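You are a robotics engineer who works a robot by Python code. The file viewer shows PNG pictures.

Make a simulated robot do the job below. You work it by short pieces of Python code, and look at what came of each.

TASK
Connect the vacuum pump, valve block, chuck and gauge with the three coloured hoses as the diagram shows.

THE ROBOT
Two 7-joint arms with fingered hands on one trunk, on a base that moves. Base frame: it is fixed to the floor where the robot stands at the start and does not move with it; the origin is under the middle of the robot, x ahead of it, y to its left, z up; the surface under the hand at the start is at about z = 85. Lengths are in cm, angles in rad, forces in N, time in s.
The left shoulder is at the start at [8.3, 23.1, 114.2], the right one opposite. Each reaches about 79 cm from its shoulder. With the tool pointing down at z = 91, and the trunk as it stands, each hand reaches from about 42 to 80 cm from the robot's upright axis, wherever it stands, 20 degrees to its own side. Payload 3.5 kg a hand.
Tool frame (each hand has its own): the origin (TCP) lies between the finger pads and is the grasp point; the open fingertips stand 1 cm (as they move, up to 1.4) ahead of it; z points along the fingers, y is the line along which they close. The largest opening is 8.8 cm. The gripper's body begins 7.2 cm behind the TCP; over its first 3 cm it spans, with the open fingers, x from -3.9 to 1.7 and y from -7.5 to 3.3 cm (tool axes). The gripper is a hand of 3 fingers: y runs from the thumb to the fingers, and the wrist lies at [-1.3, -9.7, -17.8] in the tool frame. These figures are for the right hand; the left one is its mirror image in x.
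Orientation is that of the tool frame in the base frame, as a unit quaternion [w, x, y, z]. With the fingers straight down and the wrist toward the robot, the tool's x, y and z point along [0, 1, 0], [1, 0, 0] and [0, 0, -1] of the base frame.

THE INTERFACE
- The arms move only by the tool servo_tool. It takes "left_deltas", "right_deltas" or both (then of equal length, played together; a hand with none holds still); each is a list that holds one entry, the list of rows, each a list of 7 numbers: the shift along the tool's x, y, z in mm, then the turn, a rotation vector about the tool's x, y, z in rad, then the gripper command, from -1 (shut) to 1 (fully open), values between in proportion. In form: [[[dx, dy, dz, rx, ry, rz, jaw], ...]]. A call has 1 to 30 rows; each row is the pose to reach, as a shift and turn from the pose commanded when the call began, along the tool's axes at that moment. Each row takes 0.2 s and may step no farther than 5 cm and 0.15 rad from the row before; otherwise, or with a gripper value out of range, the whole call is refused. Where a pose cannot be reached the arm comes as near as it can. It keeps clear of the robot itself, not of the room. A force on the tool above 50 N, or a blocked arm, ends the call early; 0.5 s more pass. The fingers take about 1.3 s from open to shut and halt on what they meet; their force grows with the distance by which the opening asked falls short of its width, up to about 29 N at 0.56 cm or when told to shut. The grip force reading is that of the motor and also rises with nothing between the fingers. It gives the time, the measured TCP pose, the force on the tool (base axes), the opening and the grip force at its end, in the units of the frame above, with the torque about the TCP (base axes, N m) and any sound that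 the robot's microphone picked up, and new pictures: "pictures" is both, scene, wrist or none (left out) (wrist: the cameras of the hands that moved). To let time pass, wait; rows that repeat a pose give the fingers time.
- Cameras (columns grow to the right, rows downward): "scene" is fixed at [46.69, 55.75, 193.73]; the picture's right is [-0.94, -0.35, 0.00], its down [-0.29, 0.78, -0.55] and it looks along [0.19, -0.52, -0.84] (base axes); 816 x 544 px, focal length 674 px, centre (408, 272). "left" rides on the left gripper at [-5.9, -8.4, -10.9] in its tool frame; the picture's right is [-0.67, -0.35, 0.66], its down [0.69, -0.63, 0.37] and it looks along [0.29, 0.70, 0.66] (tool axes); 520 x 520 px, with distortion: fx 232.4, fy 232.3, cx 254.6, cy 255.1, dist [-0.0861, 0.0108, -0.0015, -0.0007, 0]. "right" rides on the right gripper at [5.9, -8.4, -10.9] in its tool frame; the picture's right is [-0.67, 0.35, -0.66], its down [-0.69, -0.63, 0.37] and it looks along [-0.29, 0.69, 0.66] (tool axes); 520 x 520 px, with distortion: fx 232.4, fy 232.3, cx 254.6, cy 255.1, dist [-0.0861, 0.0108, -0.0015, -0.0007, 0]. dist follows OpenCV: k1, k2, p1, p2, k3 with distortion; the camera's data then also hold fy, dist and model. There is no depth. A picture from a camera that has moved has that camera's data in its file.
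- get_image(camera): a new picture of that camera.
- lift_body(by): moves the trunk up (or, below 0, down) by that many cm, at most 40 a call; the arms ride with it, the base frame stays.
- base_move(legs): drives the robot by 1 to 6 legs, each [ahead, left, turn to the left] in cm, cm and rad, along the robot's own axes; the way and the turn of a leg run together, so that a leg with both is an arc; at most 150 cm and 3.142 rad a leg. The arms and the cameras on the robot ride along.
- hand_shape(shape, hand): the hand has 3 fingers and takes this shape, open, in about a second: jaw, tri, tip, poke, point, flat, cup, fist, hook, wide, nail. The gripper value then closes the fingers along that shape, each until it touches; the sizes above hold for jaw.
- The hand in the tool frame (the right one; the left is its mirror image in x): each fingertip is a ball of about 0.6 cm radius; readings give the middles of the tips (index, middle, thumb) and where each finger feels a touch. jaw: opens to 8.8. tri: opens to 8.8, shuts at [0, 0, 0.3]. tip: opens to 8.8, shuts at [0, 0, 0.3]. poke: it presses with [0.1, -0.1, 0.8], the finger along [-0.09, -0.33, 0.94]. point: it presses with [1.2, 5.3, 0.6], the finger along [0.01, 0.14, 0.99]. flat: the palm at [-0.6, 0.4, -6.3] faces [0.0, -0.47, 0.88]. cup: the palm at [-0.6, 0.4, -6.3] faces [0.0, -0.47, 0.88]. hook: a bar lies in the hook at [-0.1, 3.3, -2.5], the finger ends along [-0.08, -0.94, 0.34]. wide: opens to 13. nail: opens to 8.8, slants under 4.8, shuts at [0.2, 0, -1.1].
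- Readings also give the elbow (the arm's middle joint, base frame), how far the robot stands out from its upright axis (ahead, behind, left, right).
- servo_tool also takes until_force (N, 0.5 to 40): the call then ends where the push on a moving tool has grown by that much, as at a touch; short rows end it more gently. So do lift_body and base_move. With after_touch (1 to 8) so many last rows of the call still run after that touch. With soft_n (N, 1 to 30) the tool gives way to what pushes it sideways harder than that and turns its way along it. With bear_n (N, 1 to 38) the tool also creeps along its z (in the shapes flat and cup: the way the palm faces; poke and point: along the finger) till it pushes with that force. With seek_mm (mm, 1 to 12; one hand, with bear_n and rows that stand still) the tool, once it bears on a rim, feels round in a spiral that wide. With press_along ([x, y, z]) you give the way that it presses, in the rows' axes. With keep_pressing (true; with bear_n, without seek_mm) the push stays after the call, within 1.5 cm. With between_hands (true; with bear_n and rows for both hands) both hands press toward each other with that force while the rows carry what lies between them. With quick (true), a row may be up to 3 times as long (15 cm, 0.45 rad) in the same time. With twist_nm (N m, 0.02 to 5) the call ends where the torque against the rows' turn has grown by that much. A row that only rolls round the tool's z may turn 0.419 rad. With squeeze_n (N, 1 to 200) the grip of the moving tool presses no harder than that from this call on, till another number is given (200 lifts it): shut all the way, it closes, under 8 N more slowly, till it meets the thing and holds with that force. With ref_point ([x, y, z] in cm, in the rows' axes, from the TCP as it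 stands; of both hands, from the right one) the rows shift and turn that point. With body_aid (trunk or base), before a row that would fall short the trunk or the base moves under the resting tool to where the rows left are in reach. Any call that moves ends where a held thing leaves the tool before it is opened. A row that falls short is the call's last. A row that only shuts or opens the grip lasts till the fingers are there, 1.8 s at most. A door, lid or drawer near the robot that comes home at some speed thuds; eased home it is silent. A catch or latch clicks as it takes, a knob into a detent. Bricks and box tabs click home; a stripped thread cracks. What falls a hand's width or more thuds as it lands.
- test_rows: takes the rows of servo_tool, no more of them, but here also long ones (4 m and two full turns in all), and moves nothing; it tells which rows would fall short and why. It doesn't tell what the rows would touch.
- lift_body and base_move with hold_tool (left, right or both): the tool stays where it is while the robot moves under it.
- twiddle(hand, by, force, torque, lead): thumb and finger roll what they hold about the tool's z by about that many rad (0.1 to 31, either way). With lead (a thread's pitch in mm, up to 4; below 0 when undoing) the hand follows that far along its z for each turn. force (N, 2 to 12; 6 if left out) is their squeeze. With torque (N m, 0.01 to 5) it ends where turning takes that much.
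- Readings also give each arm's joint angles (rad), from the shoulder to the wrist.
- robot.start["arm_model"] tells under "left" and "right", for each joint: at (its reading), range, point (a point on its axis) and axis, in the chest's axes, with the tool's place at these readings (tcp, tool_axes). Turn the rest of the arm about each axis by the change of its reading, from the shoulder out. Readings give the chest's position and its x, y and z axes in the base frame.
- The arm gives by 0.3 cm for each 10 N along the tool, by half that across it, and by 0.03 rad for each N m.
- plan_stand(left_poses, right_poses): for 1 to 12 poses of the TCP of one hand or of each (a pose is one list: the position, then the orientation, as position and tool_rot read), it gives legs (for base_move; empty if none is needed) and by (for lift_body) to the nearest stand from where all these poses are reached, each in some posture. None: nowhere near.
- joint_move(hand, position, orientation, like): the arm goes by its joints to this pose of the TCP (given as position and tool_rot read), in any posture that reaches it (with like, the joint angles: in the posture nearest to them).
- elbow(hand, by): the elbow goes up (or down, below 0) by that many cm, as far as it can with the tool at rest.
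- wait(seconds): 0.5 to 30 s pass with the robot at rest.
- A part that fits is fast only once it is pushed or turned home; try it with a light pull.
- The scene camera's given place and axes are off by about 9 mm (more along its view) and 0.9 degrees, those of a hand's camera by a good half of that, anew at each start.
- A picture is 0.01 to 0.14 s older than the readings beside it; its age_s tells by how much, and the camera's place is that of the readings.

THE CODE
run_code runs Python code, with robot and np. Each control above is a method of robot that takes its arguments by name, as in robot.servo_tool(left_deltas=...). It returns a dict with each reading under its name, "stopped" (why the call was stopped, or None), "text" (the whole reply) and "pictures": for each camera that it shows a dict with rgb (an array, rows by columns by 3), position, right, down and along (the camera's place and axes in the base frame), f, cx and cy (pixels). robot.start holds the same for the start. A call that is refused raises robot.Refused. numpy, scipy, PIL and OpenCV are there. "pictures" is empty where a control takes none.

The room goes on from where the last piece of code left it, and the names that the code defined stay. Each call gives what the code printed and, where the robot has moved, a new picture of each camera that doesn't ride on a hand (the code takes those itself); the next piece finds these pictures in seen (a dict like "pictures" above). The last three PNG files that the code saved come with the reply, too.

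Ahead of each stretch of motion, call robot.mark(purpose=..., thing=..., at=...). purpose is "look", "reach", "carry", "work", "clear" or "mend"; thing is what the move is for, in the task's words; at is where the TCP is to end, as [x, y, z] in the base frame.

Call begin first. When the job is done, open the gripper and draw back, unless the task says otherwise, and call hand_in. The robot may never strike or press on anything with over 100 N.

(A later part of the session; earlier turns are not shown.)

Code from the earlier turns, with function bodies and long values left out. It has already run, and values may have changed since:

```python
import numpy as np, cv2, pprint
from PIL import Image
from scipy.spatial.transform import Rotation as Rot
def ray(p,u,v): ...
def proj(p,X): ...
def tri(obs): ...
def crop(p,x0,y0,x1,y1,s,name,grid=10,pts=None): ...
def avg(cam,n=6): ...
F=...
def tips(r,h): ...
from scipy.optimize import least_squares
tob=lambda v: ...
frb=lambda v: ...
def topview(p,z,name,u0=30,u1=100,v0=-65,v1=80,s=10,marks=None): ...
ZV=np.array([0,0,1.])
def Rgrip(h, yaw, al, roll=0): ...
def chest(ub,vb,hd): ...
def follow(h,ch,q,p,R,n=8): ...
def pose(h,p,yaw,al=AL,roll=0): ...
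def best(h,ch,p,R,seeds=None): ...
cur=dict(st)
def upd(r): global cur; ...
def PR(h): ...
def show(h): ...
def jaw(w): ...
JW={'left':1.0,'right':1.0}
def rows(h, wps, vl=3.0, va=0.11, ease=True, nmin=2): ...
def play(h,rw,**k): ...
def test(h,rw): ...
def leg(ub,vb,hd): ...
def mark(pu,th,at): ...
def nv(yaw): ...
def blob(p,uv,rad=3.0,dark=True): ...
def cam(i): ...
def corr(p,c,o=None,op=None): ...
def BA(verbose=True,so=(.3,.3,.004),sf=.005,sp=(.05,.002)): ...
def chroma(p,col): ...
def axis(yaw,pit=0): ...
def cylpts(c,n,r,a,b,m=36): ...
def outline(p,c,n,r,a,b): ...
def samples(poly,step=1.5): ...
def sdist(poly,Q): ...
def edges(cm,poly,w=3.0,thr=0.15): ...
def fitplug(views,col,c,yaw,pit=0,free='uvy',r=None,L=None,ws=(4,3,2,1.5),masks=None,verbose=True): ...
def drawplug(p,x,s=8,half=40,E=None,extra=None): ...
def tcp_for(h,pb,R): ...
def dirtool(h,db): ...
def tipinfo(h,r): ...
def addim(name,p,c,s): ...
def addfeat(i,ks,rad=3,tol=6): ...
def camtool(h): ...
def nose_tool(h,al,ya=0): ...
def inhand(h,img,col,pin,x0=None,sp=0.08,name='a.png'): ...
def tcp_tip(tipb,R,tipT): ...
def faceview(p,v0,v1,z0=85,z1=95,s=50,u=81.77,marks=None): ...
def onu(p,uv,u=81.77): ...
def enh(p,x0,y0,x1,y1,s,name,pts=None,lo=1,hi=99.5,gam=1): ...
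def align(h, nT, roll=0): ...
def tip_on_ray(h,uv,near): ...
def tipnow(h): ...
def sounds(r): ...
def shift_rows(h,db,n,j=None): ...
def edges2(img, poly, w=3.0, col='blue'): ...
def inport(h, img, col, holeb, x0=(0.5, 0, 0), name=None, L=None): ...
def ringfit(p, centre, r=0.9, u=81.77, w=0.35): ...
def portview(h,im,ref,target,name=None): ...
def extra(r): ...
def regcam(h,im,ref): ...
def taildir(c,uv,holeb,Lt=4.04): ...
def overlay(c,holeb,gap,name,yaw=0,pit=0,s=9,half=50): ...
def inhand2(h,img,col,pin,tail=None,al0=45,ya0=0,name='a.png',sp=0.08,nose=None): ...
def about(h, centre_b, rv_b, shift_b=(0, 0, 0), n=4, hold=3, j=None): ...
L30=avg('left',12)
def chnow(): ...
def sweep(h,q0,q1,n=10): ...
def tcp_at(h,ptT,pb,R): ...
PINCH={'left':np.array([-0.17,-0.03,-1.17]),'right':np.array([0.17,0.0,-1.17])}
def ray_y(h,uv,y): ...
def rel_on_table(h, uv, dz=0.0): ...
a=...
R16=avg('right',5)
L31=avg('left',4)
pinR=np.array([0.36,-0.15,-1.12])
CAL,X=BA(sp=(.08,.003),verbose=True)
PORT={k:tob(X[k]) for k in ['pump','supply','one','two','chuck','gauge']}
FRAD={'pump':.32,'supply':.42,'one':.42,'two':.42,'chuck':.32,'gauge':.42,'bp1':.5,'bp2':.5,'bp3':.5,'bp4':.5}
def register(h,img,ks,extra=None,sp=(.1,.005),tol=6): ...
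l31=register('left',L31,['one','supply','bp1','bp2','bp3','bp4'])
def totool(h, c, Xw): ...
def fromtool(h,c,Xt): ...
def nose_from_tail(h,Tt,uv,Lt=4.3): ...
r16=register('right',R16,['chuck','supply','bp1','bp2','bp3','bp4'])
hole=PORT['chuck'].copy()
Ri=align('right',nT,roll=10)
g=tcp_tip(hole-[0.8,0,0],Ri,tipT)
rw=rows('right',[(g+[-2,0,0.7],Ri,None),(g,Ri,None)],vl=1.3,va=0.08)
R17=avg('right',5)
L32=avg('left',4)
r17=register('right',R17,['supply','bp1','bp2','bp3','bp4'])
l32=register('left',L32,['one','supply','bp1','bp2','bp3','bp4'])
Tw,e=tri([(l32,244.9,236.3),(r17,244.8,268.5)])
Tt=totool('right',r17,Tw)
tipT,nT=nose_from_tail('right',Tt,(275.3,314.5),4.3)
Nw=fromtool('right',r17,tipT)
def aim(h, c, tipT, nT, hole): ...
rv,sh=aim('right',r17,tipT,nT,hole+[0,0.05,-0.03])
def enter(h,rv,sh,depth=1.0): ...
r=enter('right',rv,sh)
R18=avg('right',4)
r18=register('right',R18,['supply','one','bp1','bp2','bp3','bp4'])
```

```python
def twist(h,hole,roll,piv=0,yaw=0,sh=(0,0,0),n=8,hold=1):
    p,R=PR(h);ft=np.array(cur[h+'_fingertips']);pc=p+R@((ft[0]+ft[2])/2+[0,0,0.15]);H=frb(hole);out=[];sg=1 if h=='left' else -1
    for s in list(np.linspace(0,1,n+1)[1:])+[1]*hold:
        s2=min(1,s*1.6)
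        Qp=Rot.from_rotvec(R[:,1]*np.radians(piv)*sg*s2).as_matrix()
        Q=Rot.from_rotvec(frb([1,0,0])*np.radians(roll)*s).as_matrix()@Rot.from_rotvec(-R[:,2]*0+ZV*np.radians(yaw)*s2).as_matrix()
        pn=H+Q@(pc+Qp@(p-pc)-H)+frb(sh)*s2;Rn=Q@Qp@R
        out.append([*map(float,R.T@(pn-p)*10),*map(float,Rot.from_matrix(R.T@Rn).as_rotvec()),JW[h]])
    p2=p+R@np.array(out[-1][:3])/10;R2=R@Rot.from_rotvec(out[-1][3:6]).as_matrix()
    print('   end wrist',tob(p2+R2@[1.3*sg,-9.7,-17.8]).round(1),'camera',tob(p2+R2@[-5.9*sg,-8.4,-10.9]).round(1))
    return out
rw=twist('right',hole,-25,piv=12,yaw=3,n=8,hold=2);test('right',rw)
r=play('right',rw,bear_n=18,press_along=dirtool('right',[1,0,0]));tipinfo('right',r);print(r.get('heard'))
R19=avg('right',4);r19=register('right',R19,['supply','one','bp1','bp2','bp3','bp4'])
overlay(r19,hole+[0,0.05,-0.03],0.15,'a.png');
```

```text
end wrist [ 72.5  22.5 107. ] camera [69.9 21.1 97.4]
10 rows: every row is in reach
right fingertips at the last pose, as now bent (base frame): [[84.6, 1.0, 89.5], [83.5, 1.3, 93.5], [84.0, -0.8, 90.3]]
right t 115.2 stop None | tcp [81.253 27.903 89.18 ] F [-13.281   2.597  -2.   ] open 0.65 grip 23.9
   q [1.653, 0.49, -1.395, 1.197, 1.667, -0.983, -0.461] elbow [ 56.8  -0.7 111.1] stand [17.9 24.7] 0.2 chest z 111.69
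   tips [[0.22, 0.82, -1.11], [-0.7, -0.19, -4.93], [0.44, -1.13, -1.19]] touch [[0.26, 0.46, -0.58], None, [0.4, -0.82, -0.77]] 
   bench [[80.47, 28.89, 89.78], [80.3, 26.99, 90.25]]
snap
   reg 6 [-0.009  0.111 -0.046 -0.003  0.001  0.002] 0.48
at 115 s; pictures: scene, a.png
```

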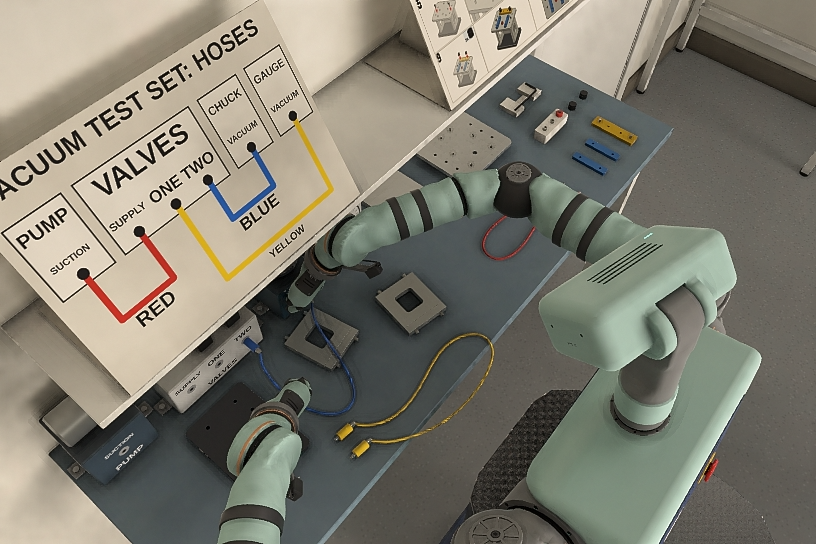

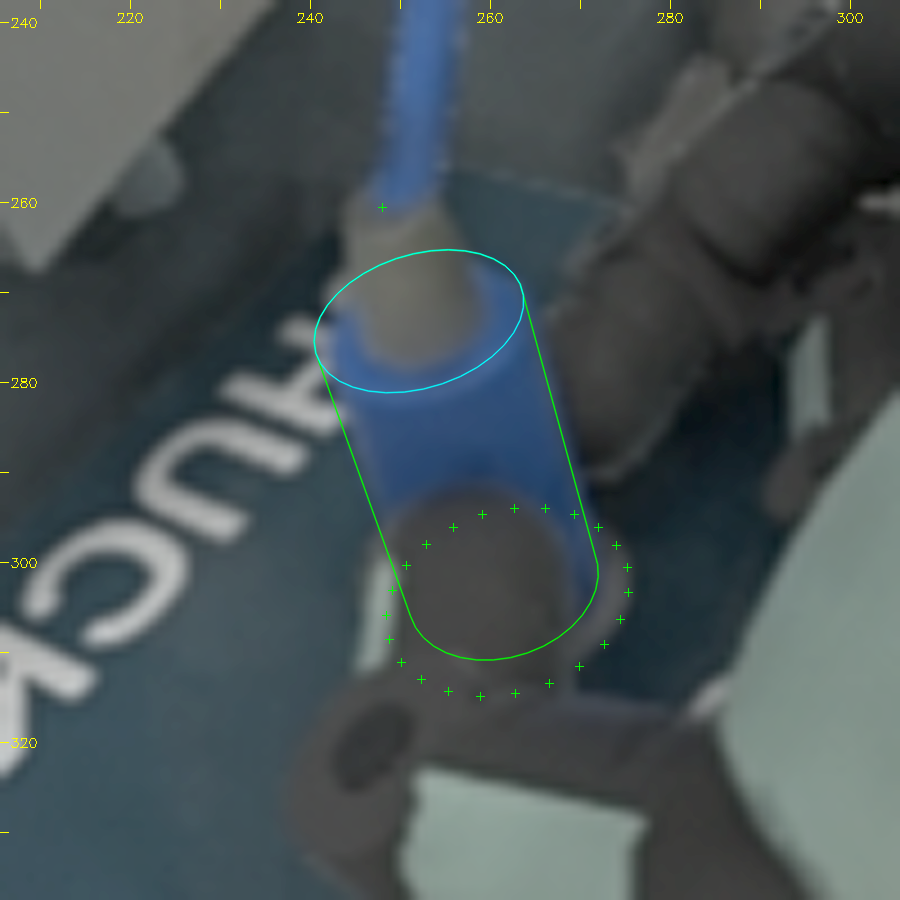

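```python
def pulltest(h,back):
    d=np.array(dirtool(h,[-1,0,0]))*10
    r=play(h,[[*map(float,d*back*s),0,0,0,-1] for s in (0.4,0.8,1,1,1)]);F_=tob(r[h+'_mean force']);print('   pull',F_,r.get('heard'));return F_[0]
f=pulltest('right',1.05)
if f>2.5:
    mark('clear','blue hose',[64,8,99])
    d=np.array(dirtool('right',[1,0,0]))*10
    r=play('right',[[*map(float,d*0.045*f),0,0,0,jaw(2.5)]]*3)
    p0=tob(PR('right')[0])
    rw=rows('right',[(p0+[-1.3,-0.3,2.0],Rgrip('right',5,33,-5),None),([73,25,93.5],Rgrip('right',0,35),None),([64,8,99],Rgrip('right',-20,35),jaw(2.0))],vl=2.6)
    r=play('right',rw);print(r.get('heard'))
    S13=avg('scene',5);topview(corr(S13,CAL['scene']),85.9,'a.png',44,90,-32,76,12)
```

```text
right t 116.3 stop None | tcp [80.912 27.786 89.24 ] F [ 5.412  2.403 -0.9  ] open 0.44 grip 23.3
   q [1.658, 0.513, -1.403, 1.253, 1.639, -0.984, -0.408] elbow [ 56.4  -1.3 111.2] stand [18.  24.7] 0.2 chest z 111.71
   pull [ 5.019  2.712 -0.28 ] None
right t 117.4 stop None | tcp [81.028 27.667 89.16 ] F [0.632 0.007 1.   ] open 2.58 grip 0.0
   q [1.656, 0.508, -1.4, 1.239, 1.646, -0.984, -0.422] elbow [ 56.5  -1.1 111.2] stand [17.9 24.7] 0.2 chest z 111.7
right t 120.8 stop None | tcp [63.897  7.977 99.16 ] F [-0.432 -0.891  0.3  ] open 2.02 grip 0.1
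   q [1.449, 1.478, -1.15, 2.449, 1.267, -1.045, 0.44] elbow [ 41.7 -24.9 117.5] stand [17.9 24.7] 0.2 chest z 111.72
None
at 121 s; pictures: scene, a.png
```

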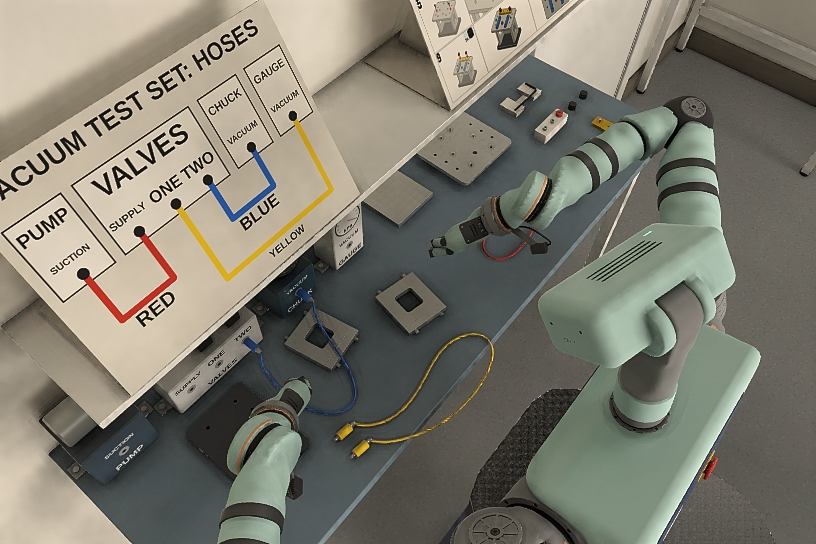

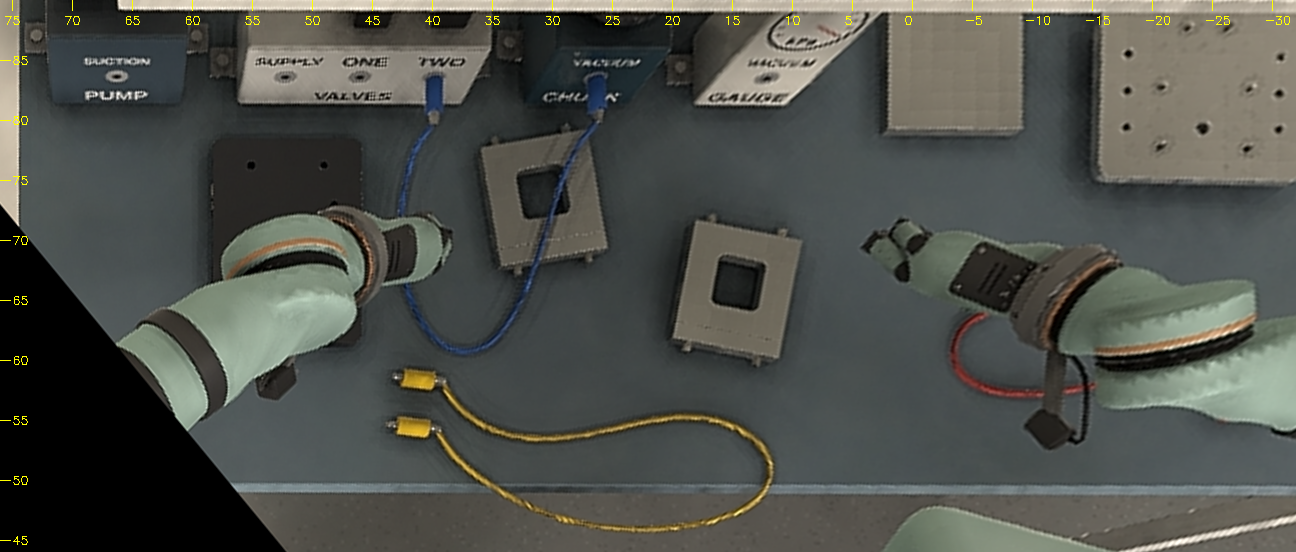

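```python
seqY=[('left','yelA',[58.4,41.5,85.1],84.5,38,0),('left','gauge',[80.8,14,88.8],-3,25,-10),('left','gauge2',[81.2,14,88.8],-6,32,15),('left','yelB',[54.5,41.8,85.1],84.5,38,0),('left','one',[80.8,46.8,88.8],-3,25,-10),('left','one2',[81.2,46.8,88.8],-6,32,15),('right','redA',[59.5,-27.8,85.1],-90,38,0),('right','redB',[55.6,-27.8,85.1],-90,38,0)]
for stand in [(17,12,0),(16,8,5),(15,5,10),(17,8,10),(14,2,0)]:
    print('stand',stand);ch=chest(*stand)
    for h,k,p,yaw,al,ro in seqY:
        q,err,pts,m=best(h,ch,frb(p),Rgrip(h,yaw,al,ro))
        print('  ',h,k,'err %.2f m %.2f'%(err,m),q.round(2),'elb',pts[3].round(0),'wr',pts[5].round(0))
```

```text
stand (17, 12, 0)
   left yelA err 0.00 m 0.09 [ 1.39  1.25 -1.7   2.43  1.14 -2.13  2.07] elb [ 45.  58. 112.] wr [ 48.  33. 100.]
   left gauge err 0.00 m 0.74 [ 1.41  0.7  -1.22  1.23  2.12 -0.74 -1.02] elb [ 53.  45. 107.] wr [ 75.  27. 104.]
   left gauge2 err 0.00 m 1.03 [ 1.57  0.62 -1.36  1.27  1.71 -0.94 -0.68] elb [ 55.  42. 111.] wr [ 73.  20. 107.]
   left yelB err 1.36 m 0.00 [ 1.09  1.28 -1.45  2.51  1.18 -2.36  2.12] elb [ 42.  60. 108.] wr [45. 33. 99.]
   left one err 0.00 m 0.14 [ 1.16  1.05 -0.89  0.82  2.72 -1.46 -1.56] elb [ 47.  56. 107.] wr [ 75.  60. 104.]
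   left one2 err 0.00 m 0.57 [ 1.27  1.2  -1.15  1.21  2.29 -1.09 -1.53] elb [ 45.  58. 111.] wr [ 73.  53. 107.]
   right redA err 0.00 m 0.17 [ 1.14  1.53 -1.47  2.34  0.92 -1.77  1.73] elb [ 37. -40. 114.] wr [ 50. -18. 100.]
   right redB err 0.00 m 0.05 [ 1.23  1.6  -1.67  2.47  0.87 -1.81  1.86] elb [ 36. -40. 115.] wr [ 46. -18. 100.]
stand (16, 8, 5)
   left yelA err 0.00 m 0.19 [ 1.21  1.27 -1.45  2.33  1.   -1.96  1.74] elb [ 38.  58. 110.] wr [ 48.  33. 100.]
   left gauge err 0.00 m 0.64 [ 1.4   0.58 -1.12  1.04  2.22 -0.91 -1.16] elb [ 50.  41. 106.] wr [ 75.  27. 104.]
   left gauge2 err 0.00 m 0.94 [ 1.56  0.54 -1.31  1.12  1.82 -0.98 -0.89] elb [ 52.  39. 110.] wr [ 73.  20. 107.]
   left yelB err 0.00 m 0.06 [ 1.14  1.32 -1.45  2.46  0.99 -2.05  1.83] elb [ 36.  59. 110.] wr [ 44.  33. 100.]
   left one err 1.21 m 0.10 [ 1.4   0.73 -0.88  0.17  2.76 -1.8  -1.67] elb [ 49.  45. 108.] wr [ 74.  59. 104.]
   left one2 err 0.00 m 0.53 [ 1.33  0.99 -1.08  0.87  2.34 -1.28 -1.66] elb [ 45.  52. 109.] wr [ 73.  53. 107.]
   right redA err 0.00 m 0.12 [ 1.29  1.52 -1.67  2.39  1.01 -1.9   1.94] elb [ 42. -41. 115.] wr [ 50. -18. 100.]
   right redB err 0.26 m 0.00 [ 1.05  1.56 -1.47  2.51  1.01 -2.03  2.  ] elb [ 39. -42. 113.] wr [ 46. -18. 100.]
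stand (15, 5, 10)
   left yelA err 0.00 m 0.30 [ 1.25  1.23 -1.45  2.21  0.93 -1.79  1.56] elb [ 34.  56. 110.] wr [ 48.  33. 100.]
   left gauge err 0.00 m 0.57 [ 1.45  0.4  -1.02  0.75  2.29 -1.09 -1.31] elb [ 48.  36. 106.] wr [ 75.  27. 104.]
   left gauge2 err 0.00 m 0.81 [ 1.65  0.42 -1.42  0.9   2.06 -0.94 -1.13] elb [ 49.  35. 111.] wr [ 73.  20. 107.]
   left yelB err 0.00 m 0.17 [ 1.18  1.3  -1.44  2.35  0.91 -1.86  1.63] elb [ 32.  57. 110.] wr [ 44.  33. 100.]
   left one err 4.63 m 0.02 [ 1.39  0.76 -1.11  0.38  2.84 -1.61 -1.7 ] elb [ 44.  46. 108.] wr [ 70.  57. 103.]
   left one2 err 0.62 m 0.29 [ 1.48  0.68 -1.07  0.33  2.43 -1.46 -1.88] elb [ 46.  43. 109.] wr [ 73.  53. 106.]
   right redA err 0.00 m 0.08 [ 1.3   1.53 -1.7   2.43  1.09 -2.    2.07] elb [ 45. -42. 115.] wr [ 50. -18. 100.]
   right redB err 1.67 m 0.00 [ 1.04  1.56 -1.49  2.51  1.11 -2.16  2.16] elb [ 43. -43. 113.] wr [ 47. -18.  99.]
stand (17, 8, 10)
   left yelA err 0.00 m 0.23 [ 1.24  1.16 -1.45  2.29  1.   -1.97  1.7 ] elb [ 37.  58. 109.] wr [ 48.  33. 100.]
   left gauge err 0.00 m 0.64 [ 1.44  0.44 -1.1   0.94  2.22 -0.96 -1.2 ] elb [ 50.  40. 106.] wr [ 75.  27. 104.]
   left gauge2 err 0.00 m 0.83 [ 1.68  0.43 -1.48  1.03  1.98 -0.88 -0.99] elb [ 51.  37. 112.] wr [ 73.  20. 107.]
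   left yelB err 0.00 m 0.09 [ 1.17  1.22 -1.44  2.42  1.   -2.07  1.78] elb [ 35.  59. 108.] wr [ 44.  33. 100.]
   left one err 2.14 m 0.00 [ 1.48  0.59 -1.02  0.03  2.86 -1.83 -1.71] elb [ 49.  44. 109.] wr [ 73.  58. 103.]
   left one2 err 0.00 m 0.55 [ 1.39  0.85 -1.07  0.78  2.31 -1.32 -1.67] elb [ 45.  51. 109.] wr [ 73.  53. 107.]
   right redA err 0.00 m 0.03 [ 1.23  1.66 -1.7   2.49  0.96 -1.9   2.01] elb [ 43. -41. 116.] wr [ 50. -18. 100.]
   right redB err 3.88 m 0.00 [ 0.96  1.7  -1.5   2.51  0.94 -2.01  2.08] elb [ 41. -42. 115.] wr [ 48. -19.  99.]
stand (14, 2, 0)
   left yelA err 0.00 m 0.22 [ 1.13  1.55 -1.46  2.3   0.83 -1.62  1.58] elb [ 34.  53. 114.] wr [ 48.  33. 100.]
   left gauge err 0.00 m 0.53 [ 1.31  0.78 -1.05  1.06  2.33 -0.99 -1.26] elb [ 49.  38. 106.] wr [ 75.  27. 104.]
   left gauge2 err 0.00 m 0.96 [ 1.49  0.78 -1.28  1.2   1.9  -0.97 -1.  ] elb [ 50.  37. 110.] wr [ 73.  20. 107.]
   left yelB err 0.00 m 0.09 [ 1.06  1.63 -1.46  2.42  0.77 -1.65  1.65] elb [ 32.  54. 115.] wr [ 44.  33. 100.]
   left one err 3.68 m 0.00 [ 1.32  0.9  -0.95  0.18  2.86 -1.81 -1.72] elb [ 48.  41. 108.] wr [ 71.  57. 104.]
   left one2 err 0.00 m 0.39 [ 1.32  0.98 -1.    0.47  2.47 -1.48 -1.88] elb [ 47.  43. 109.] wr [ 73.  53. 107.]
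   right redA err 0.00 m 0.26 [ 1.44  1.17 -1.67  2.25  1.24 -2.08  2.05] elb [ 44. -43. 113.] wr [ 50. -18. 100.]
   right redB err 0.00 m 0.13 [ 1.43  1.2  -1.72  2.38  1.28 -2.21  2.21] elb [ 43. -44. 113.] wr [ 46. -18. 100.]
at 121 s; pictures: none, as the robot has not moved
```

```python
mark('reach','yellow hose',[58.4,41.5,85.1])
r=upd(robot.base_move(legs=[leg(15.3,12.5,0)]));show('left')
S14=avg('scene',6);s14=corr(S14,CAL['scene'])
ya,_=fitplug([s14,register('left',L30,['one','supply','bp1','bp2','bp3','bp4'])],'yellow',[58.35,41.3,85.93],84,free='uvzy')
pl=np.array([ya['u'],ya['v'],85.93]);yw=ya['y'];AP=38
Rg=Rgrip('left',yw,AP);pin=pl-0.45*nv(yw)
rw=rows('left',[([60.5,38.5,93],Rgrip('left',55,37),jaw(1.8)),(tcp_for('left',pin+[0,-0.3,2.6],Rg),Rg,jaw(1.8))],vl=2.0,va=0.11);test('left',rw)
r=play('left',rw,squeeze_n=7);tipinfo('left',r)
L33=avg('left',4);l33=corr(L33,CAL['left'])
xn,En=fitplug([l33],'yellow',pl,yw,free='uvy')
Image.fromarray(drawplug(l33,xn,6,80,E=En[0],extra=proj(l33,np.vstack([tips(cur,'left'),frb(pl)])))).save('a.png')
```

```text
left t 122.2 stop None | tcp [63.521 35.256 96.89 ] F [-0.603  0.214 -0.1  ] open 1.94 grip 0.0
   q [1.278, 1.66, -1.134, 2.244, 1.735, -0.613, -0.583] elbow [ 33.5  64.5 118. ] stand [15.3 12.4] -0.2 chest z 111.7
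   reg 6 [ 0.02  -0.031  0.007  0.002  0.001 -0.   ] 0.16
{'u': 58.48, 'v': 41.15, 'z': 85.73, 'y': 82.75, 'p': 0.0, 'r': 0.7, 'L': 2.55} n [0, 70] med 0.28
15 rows: every row is in reach
left fingertips at the last pose, as now bent (base frame): [[69.8, 18.1, 88.5], [67.6, 18.0, 91.5], [66.9, 19.5, 88.6]]
left t 125.5 stop None | tcp [58.418 40.854 87.74 ] F [ 0.723  0.356 -0.4  ] open 1.88 grip 0.0
   q [0.988, 1.187, -1.077, 2.431, 1.276, -2.382, 1.868] elbow [ 40.8  60.1 105.1] stand [15.3 12.4] -0.2 chest z 111.73
   tips [[-0.14, 1.51, -0.97], [0.78, -0.33, -4.0], [-0.14, -1.59, -1.07]] touch None 
   bench [[59.83, 39.97, 88.42], [56.74, 40.29, 88.5]]
{'u': 58.16, 'v': 40.76, 'z': 85.93, 'y': 84.59, 'p': 0.0, 'r': 0.7, 'L': 2.55} n [66] med 0.17
at 125 s; pictures: scene, a.png
```

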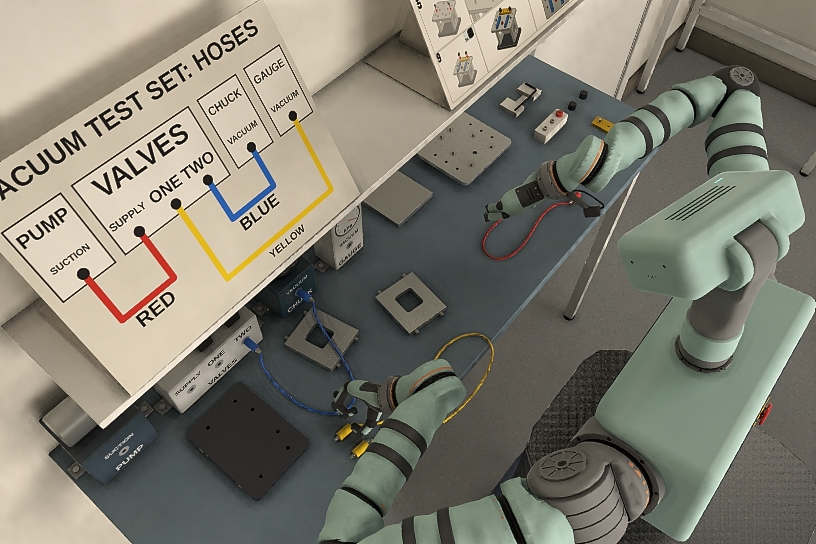

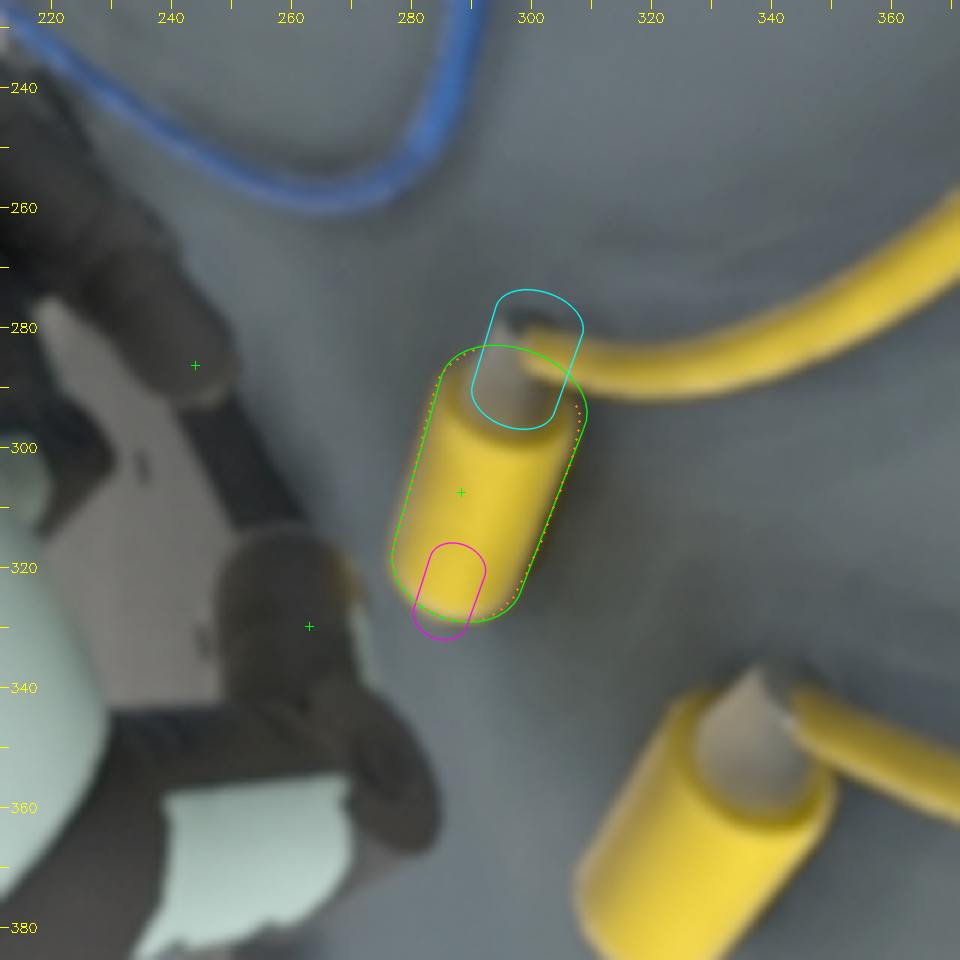

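```python
q=camtool('left')
def ray_x(h,uv,x):
    o,d=ray(camtool(h),*uv);return o+d*(x-o[0])/d[0]
for x in (-0.9,-1.1,-1.3): print(x,ray_x('left',(277.5,353),x))
R20=avg('right',8);r20=corr(R20,CAL['right']);p,R=PR('left')
pp=np.vstack([tips(cur,'left'),p+R@[-0.15,-3.5,-2.0],p+R@[-0.15,3.2,-2.4]])
u,v=proj(r20,p)[0];print(u,v)
S15=avg('scene',8);s15=corr(S15,CAL['scene'])
Image.fromarray(np.hstack([enh(R20,int(u-45),max(0,int(v-45)),int(u+45),max(0,int(v-45))+90,8,None,pts=proj(r20,pp),gam=.7),enh(S15,320,370,410,460,8,None,pts=proj(s15,pp),gam=.6)])).save('a.png')
enh(L33,200,230,320,400,6,'b.png',gam=.6);
```

```text
-0.9 [-0.9   -3.628 -1.84 ]
-1.1 [-1.1   -3.788 -2.195]
-1.3 [-1.3   -3.948 -2.55 ]
262.83624919478063 36.33176121658062
at 125 s; pictures: a.png, b.png
```

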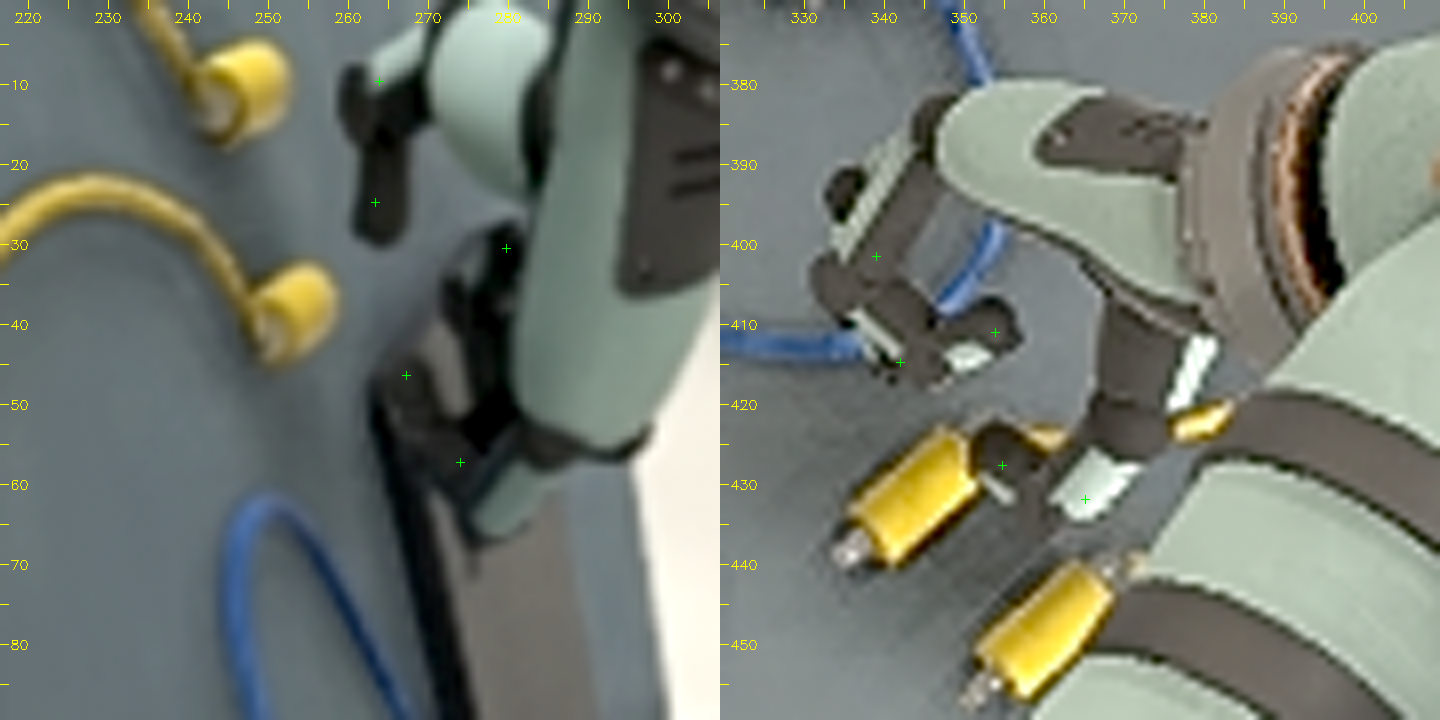

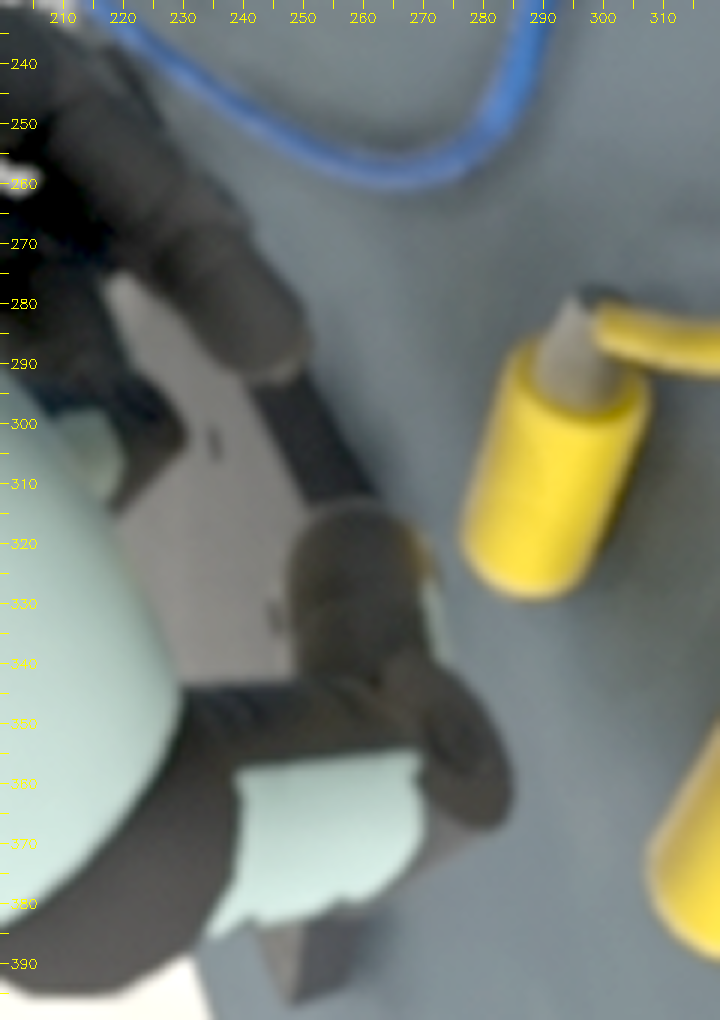

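```python
import inspect
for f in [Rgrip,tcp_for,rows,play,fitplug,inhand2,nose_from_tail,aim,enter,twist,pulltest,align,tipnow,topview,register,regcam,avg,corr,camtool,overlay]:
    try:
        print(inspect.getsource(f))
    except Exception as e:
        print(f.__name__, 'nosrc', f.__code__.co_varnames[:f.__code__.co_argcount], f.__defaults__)
print(PINCH)
show('left'); show('right')
from PIL import Image
a=robot.get_image('left'); print(a.keys())
```

```text
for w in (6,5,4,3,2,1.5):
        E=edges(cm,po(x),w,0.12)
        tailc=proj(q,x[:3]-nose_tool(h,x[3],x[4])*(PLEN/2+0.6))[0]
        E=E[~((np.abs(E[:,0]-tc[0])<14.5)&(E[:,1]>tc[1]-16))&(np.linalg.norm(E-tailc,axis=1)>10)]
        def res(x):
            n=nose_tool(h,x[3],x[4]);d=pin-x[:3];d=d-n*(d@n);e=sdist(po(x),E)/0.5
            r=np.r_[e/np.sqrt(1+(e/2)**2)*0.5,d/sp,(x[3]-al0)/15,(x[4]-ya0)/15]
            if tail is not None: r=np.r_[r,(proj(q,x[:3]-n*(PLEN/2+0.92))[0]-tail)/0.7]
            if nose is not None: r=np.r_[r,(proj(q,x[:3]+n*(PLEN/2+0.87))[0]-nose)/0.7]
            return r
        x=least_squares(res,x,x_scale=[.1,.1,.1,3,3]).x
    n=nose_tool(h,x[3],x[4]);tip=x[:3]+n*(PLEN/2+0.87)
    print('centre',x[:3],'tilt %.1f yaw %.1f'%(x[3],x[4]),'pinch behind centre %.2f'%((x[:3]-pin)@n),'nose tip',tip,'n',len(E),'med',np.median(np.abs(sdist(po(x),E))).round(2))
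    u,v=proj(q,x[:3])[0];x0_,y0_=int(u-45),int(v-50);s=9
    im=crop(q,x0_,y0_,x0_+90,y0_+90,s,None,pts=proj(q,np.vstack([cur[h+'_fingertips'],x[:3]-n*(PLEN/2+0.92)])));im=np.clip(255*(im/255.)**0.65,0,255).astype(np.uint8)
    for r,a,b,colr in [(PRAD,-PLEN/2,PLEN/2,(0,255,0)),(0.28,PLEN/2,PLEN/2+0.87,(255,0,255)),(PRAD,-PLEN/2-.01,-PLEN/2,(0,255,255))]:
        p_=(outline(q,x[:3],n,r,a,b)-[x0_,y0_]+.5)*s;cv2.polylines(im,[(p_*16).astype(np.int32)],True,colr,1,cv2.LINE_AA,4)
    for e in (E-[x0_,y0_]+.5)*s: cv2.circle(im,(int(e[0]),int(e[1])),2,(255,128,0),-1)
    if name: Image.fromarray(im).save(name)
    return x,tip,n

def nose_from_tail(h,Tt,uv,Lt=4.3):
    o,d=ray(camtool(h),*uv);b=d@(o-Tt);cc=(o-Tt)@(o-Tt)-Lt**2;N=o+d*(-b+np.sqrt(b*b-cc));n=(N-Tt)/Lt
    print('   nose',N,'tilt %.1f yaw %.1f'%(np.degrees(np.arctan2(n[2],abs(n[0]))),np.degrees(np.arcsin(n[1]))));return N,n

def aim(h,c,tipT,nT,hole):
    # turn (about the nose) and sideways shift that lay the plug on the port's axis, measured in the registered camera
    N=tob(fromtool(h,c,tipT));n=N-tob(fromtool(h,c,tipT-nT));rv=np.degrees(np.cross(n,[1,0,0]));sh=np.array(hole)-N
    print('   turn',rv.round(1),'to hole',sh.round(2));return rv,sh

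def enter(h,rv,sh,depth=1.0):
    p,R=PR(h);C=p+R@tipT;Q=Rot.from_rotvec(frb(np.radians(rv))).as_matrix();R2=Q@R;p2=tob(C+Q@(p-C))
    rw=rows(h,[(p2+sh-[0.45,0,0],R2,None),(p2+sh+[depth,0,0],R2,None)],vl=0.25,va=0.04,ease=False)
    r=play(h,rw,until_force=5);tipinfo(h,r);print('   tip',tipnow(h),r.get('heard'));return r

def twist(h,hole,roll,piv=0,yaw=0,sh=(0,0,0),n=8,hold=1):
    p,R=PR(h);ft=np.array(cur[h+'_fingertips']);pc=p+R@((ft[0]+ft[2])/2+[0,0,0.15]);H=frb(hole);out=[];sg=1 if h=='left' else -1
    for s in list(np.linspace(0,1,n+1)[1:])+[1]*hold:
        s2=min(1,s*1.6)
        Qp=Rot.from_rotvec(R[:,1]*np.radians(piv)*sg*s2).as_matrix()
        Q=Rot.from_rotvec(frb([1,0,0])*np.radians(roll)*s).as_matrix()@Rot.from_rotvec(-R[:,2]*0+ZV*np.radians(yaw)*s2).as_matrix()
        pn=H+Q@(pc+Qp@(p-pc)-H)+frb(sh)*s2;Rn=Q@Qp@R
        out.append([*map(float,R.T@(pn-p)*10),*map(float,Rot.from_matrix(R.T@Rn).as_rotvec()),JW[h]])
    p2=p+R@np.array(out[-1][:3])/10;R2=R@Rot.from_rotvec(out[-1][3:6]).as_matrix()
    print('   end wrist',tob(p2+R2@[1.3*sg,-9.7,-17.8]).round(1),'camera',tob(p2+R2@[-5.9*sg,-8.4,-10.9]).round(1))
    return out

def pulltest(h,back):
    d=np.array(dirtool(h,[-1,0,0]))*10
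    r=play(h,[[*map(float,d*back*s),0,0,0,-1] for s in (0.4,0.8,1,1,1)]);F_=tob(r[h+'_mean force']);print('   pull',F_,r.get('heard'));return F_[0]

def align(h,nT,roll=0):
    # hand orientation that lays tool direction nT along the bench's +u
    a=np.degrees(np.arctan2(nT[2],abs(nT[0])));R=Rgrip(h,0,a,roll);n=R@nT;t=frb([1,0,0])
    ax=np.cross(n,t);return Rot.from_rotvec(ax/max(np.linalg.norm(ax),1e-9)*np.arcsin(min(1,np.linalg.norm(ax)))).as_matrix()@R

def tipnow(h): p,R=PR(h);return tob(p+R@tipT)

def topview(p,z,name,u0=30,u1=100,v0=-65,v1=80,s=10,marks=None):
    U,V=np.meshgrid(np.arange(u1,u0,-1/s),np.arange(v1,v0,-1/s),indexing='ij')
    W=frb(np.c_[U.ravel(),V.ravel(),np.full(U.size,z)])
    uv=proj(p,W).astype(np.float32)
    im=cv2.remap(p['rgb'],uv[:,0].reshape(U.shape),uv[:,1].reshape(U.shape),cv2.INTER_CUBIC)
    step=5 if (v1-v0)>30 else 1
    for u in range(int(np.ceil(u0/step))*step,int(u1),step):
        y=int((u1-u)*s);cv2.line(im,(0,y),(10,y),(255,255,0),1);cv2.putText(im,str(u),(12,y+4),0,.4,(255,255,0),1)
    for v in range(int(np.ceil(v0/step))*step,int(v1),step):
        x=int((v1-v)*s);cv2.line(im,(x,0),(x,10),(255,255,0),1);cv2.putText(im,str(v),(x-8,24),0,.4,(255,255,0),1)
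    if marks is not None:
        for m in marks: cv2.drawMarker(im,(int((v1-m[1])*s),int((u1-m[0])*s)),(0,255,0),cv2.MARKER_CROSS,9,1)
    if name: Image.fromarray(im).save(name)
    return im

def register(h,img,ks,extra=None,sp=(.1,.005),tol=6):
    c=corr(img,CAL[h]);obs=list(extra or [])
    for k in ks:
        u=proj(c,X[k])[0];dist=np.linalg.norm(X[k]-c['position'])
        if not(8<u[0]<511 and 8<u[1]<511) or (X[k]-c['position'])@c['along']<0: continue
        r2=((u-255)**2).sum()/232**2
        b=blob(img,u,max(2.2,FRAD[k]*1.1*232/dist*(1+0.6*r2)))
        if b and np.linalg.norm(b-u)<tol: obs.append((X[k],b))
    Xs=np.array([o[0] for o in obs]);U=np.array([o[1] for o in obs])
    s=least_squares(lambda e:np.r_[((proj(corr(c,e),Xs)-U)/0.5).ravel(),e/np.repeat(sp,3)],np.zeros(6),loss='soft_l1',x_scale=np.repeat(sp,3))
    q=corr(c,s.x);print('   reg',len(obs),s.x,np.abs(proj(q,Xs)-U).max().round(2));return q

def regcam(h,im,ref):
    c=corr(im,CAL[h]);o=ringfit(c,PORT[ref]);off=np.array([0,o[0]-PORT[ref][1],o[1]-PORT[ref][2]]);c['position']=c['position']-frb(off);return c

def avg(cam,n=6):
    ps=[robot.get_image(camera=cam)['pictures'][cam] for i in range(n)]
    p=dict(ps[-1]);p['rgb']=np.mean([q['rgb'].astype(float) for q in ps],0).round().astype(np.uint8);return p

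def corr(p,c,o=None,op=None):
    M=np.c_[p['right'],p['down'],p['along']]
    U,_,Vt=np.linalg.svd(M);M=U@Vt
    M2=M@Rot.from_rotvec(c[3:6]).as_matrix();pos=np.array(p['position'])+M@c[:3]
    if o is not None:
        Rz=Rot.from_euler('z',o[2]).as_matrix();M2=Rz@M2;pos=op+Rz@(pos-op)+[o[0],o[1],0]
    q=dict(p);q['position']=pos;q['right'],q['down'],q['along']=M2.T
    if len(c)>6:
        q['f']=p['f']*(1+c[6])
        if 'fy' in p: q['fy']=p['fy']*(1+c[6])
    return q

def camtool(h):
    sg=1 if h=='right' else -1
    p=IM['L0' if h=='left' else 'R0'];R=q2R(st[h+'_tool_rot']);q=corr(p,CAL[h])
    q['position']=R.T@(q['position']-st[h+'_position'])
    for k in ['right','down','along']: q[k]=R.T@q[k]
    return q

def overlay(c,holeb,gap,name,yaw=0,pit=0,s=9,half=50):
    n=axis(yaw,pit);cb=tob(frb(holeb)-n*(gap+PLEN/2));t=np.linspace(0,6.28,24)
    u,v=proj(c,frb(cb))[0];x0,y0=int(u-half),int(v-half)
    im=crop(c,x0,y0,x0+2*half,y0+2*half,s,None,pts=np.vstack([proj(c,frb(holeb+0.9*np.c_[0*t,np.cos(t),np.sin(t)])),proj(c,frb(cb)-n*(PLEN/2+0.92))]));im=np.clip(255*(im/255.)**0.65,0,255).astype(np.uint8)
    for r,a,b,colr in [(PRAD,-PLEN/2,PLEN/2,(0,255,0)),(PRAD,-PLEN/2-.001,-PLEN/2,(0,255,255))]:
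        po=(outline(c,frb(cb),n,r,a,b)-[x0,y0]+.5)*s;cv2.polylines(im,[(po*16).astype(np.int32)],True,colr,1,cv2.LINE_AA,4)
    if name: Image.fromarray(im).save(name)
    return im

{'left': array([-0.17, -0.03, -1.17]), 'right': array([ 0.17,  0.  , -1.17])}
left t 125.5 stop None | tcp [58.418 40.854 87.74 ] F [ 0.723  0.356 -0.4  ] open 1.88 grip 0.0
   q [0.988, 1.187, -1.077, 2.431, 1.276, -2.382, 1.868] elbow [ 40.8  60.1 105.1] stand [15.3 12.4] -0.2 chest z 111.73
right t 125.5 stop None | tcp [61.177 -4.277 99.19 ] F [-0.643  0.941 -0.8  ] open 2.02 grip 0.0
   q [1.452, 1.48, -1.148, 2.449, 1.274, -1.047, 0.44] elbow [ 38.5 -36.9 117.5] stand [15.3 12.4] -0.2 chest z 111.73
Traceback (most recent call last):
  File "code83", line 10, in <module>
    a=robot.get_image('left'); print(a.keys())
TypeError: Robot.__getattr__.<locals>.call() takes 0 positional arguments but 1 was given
at 125 s; pictures: none, as the robot has not moved
```

```python
imL=avg('left',4); imS=avg('scene',4)
Image.fromarray(cv2.resize(imL['rgb'],None,fx=2,fy=2,interpolation=cv2.INTER_CUBIC)).save('L.png')
Image.fromarray(cv2.resize(imS['rgb'],None,fx=1.6,fy=1.6,interpolation=cv2.INTER_CUBIC)).save('S.png')
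```

```text
at 125 s; pictures: L.png, S.png
```

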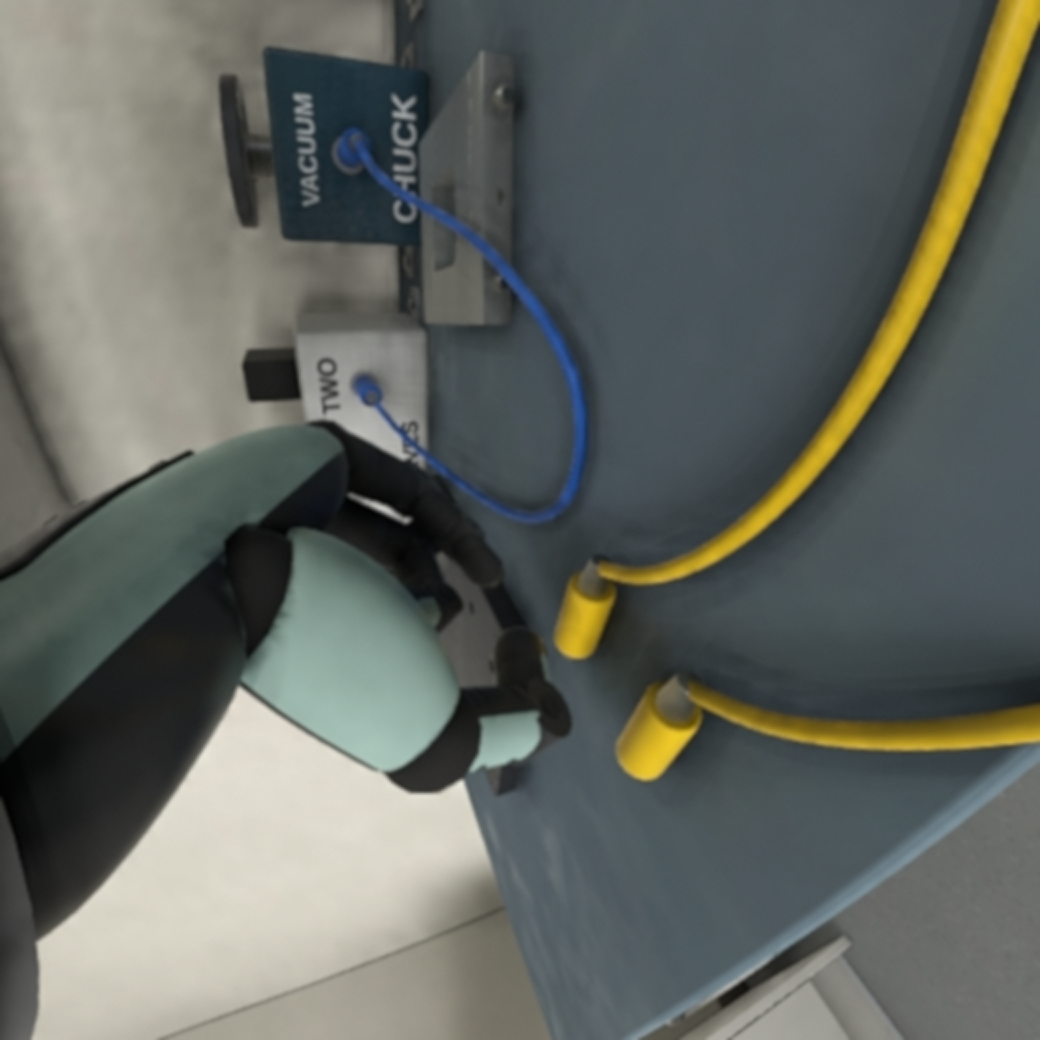

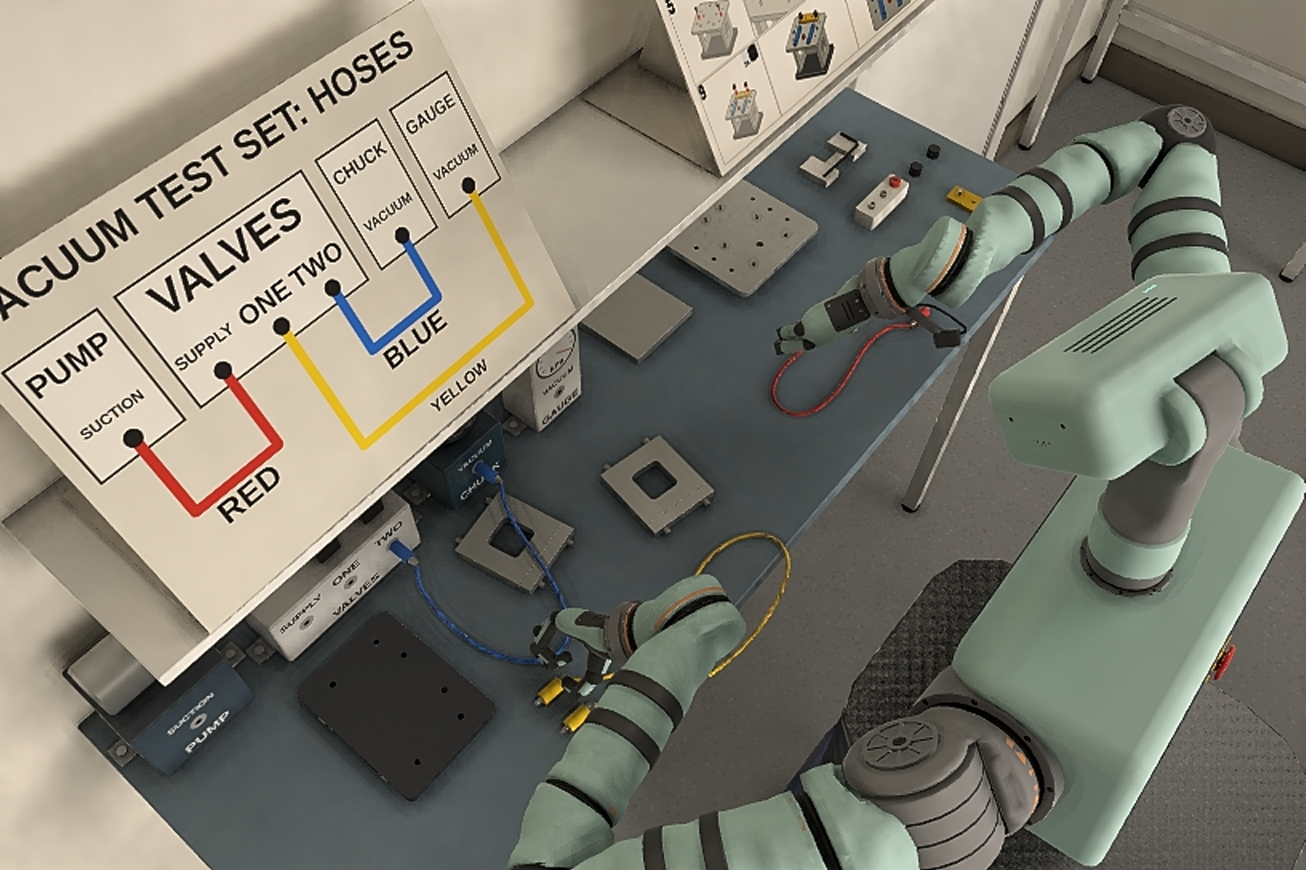

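```python
h='left'
Rg=Rgrip(h,88,38,2.5)
ft=np.array(cur['left_fingertips']);print(ft)
midT=(ft[0]+ft[2])/2;print(midT)
w1=tcp_at(h,midT,[58.28,39.65,86.35],Rg)
w2=tcp_at(h,midT,[58.38,40.7,85.85],Rg)
print(w1,w2)
rw=rows(h,[(w1,Rg,None),(w2,Rg,None)],vl=0.6)
print(test(h,rw))
c=register(h,imL,['chuck','bp1','bp2','bp3','bp4','gauge'])
xA,_=fitplug([c],'yellow',[58.42,41.2,85.85],84.5)
xB,_=fitplug([c],'yellow',[54.5,41.63,85.85],84.5)
c0=corr(imL,CAL[h])
xA0,_=fitplug([c0],'yellow',[58.42,41.2,85.85],84.5)
xB0,_=fitplug([c0],'yellow',[54.5,41.63,85.85],84.5)
```

```text
[[-0.14  1.51 -0.97]
 [ 0.78 -0.33 -4.  ]
 [-0.14 -1.59 -1.07]]
[-0.14 -0.04 -1.02]
[58.314 40.388 85.631] [58.414 41.438 85.131]
8 rows: every row is in reach
left fingertips at the last pose, as now bent (base frame): [[70.0, 18.8, 85.8], [68.1, 18.4, 88.9], [67.1, 19.8, 86.1]]
None
   reg 3 [ 0.043 -0.033 -0.231  0.011  0.004 -0.016] 3.46
{'u': 58.03, 'v': 40.38, 'z': 85.85, 'y': 86.06, 'p': 0.0, 'r': 0.7, 'L': 2.55} n [70] med 0.17
{'u': 54.19, 'v': 40.7, 'z': 85.85, 'y': 84.15, 'p': 0.0, 'r': 0.7, 'L': 2.55} n [91] med 0.17
{'u': 58.26, 'v': 40.9, 'z': 85.85, 'y': 84.87, 'p': 0.0, 'r': 0.7, 'L': 2.55} n [66] med 0.23
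{'u': 54.38, 'v': 41.26, 'z': 85.85, 'y': 84.06, 'p': 0.0, 'r': 0.7, 'L': 2.55} n [84] med 0.14
at 125 s; pictures: scene
```

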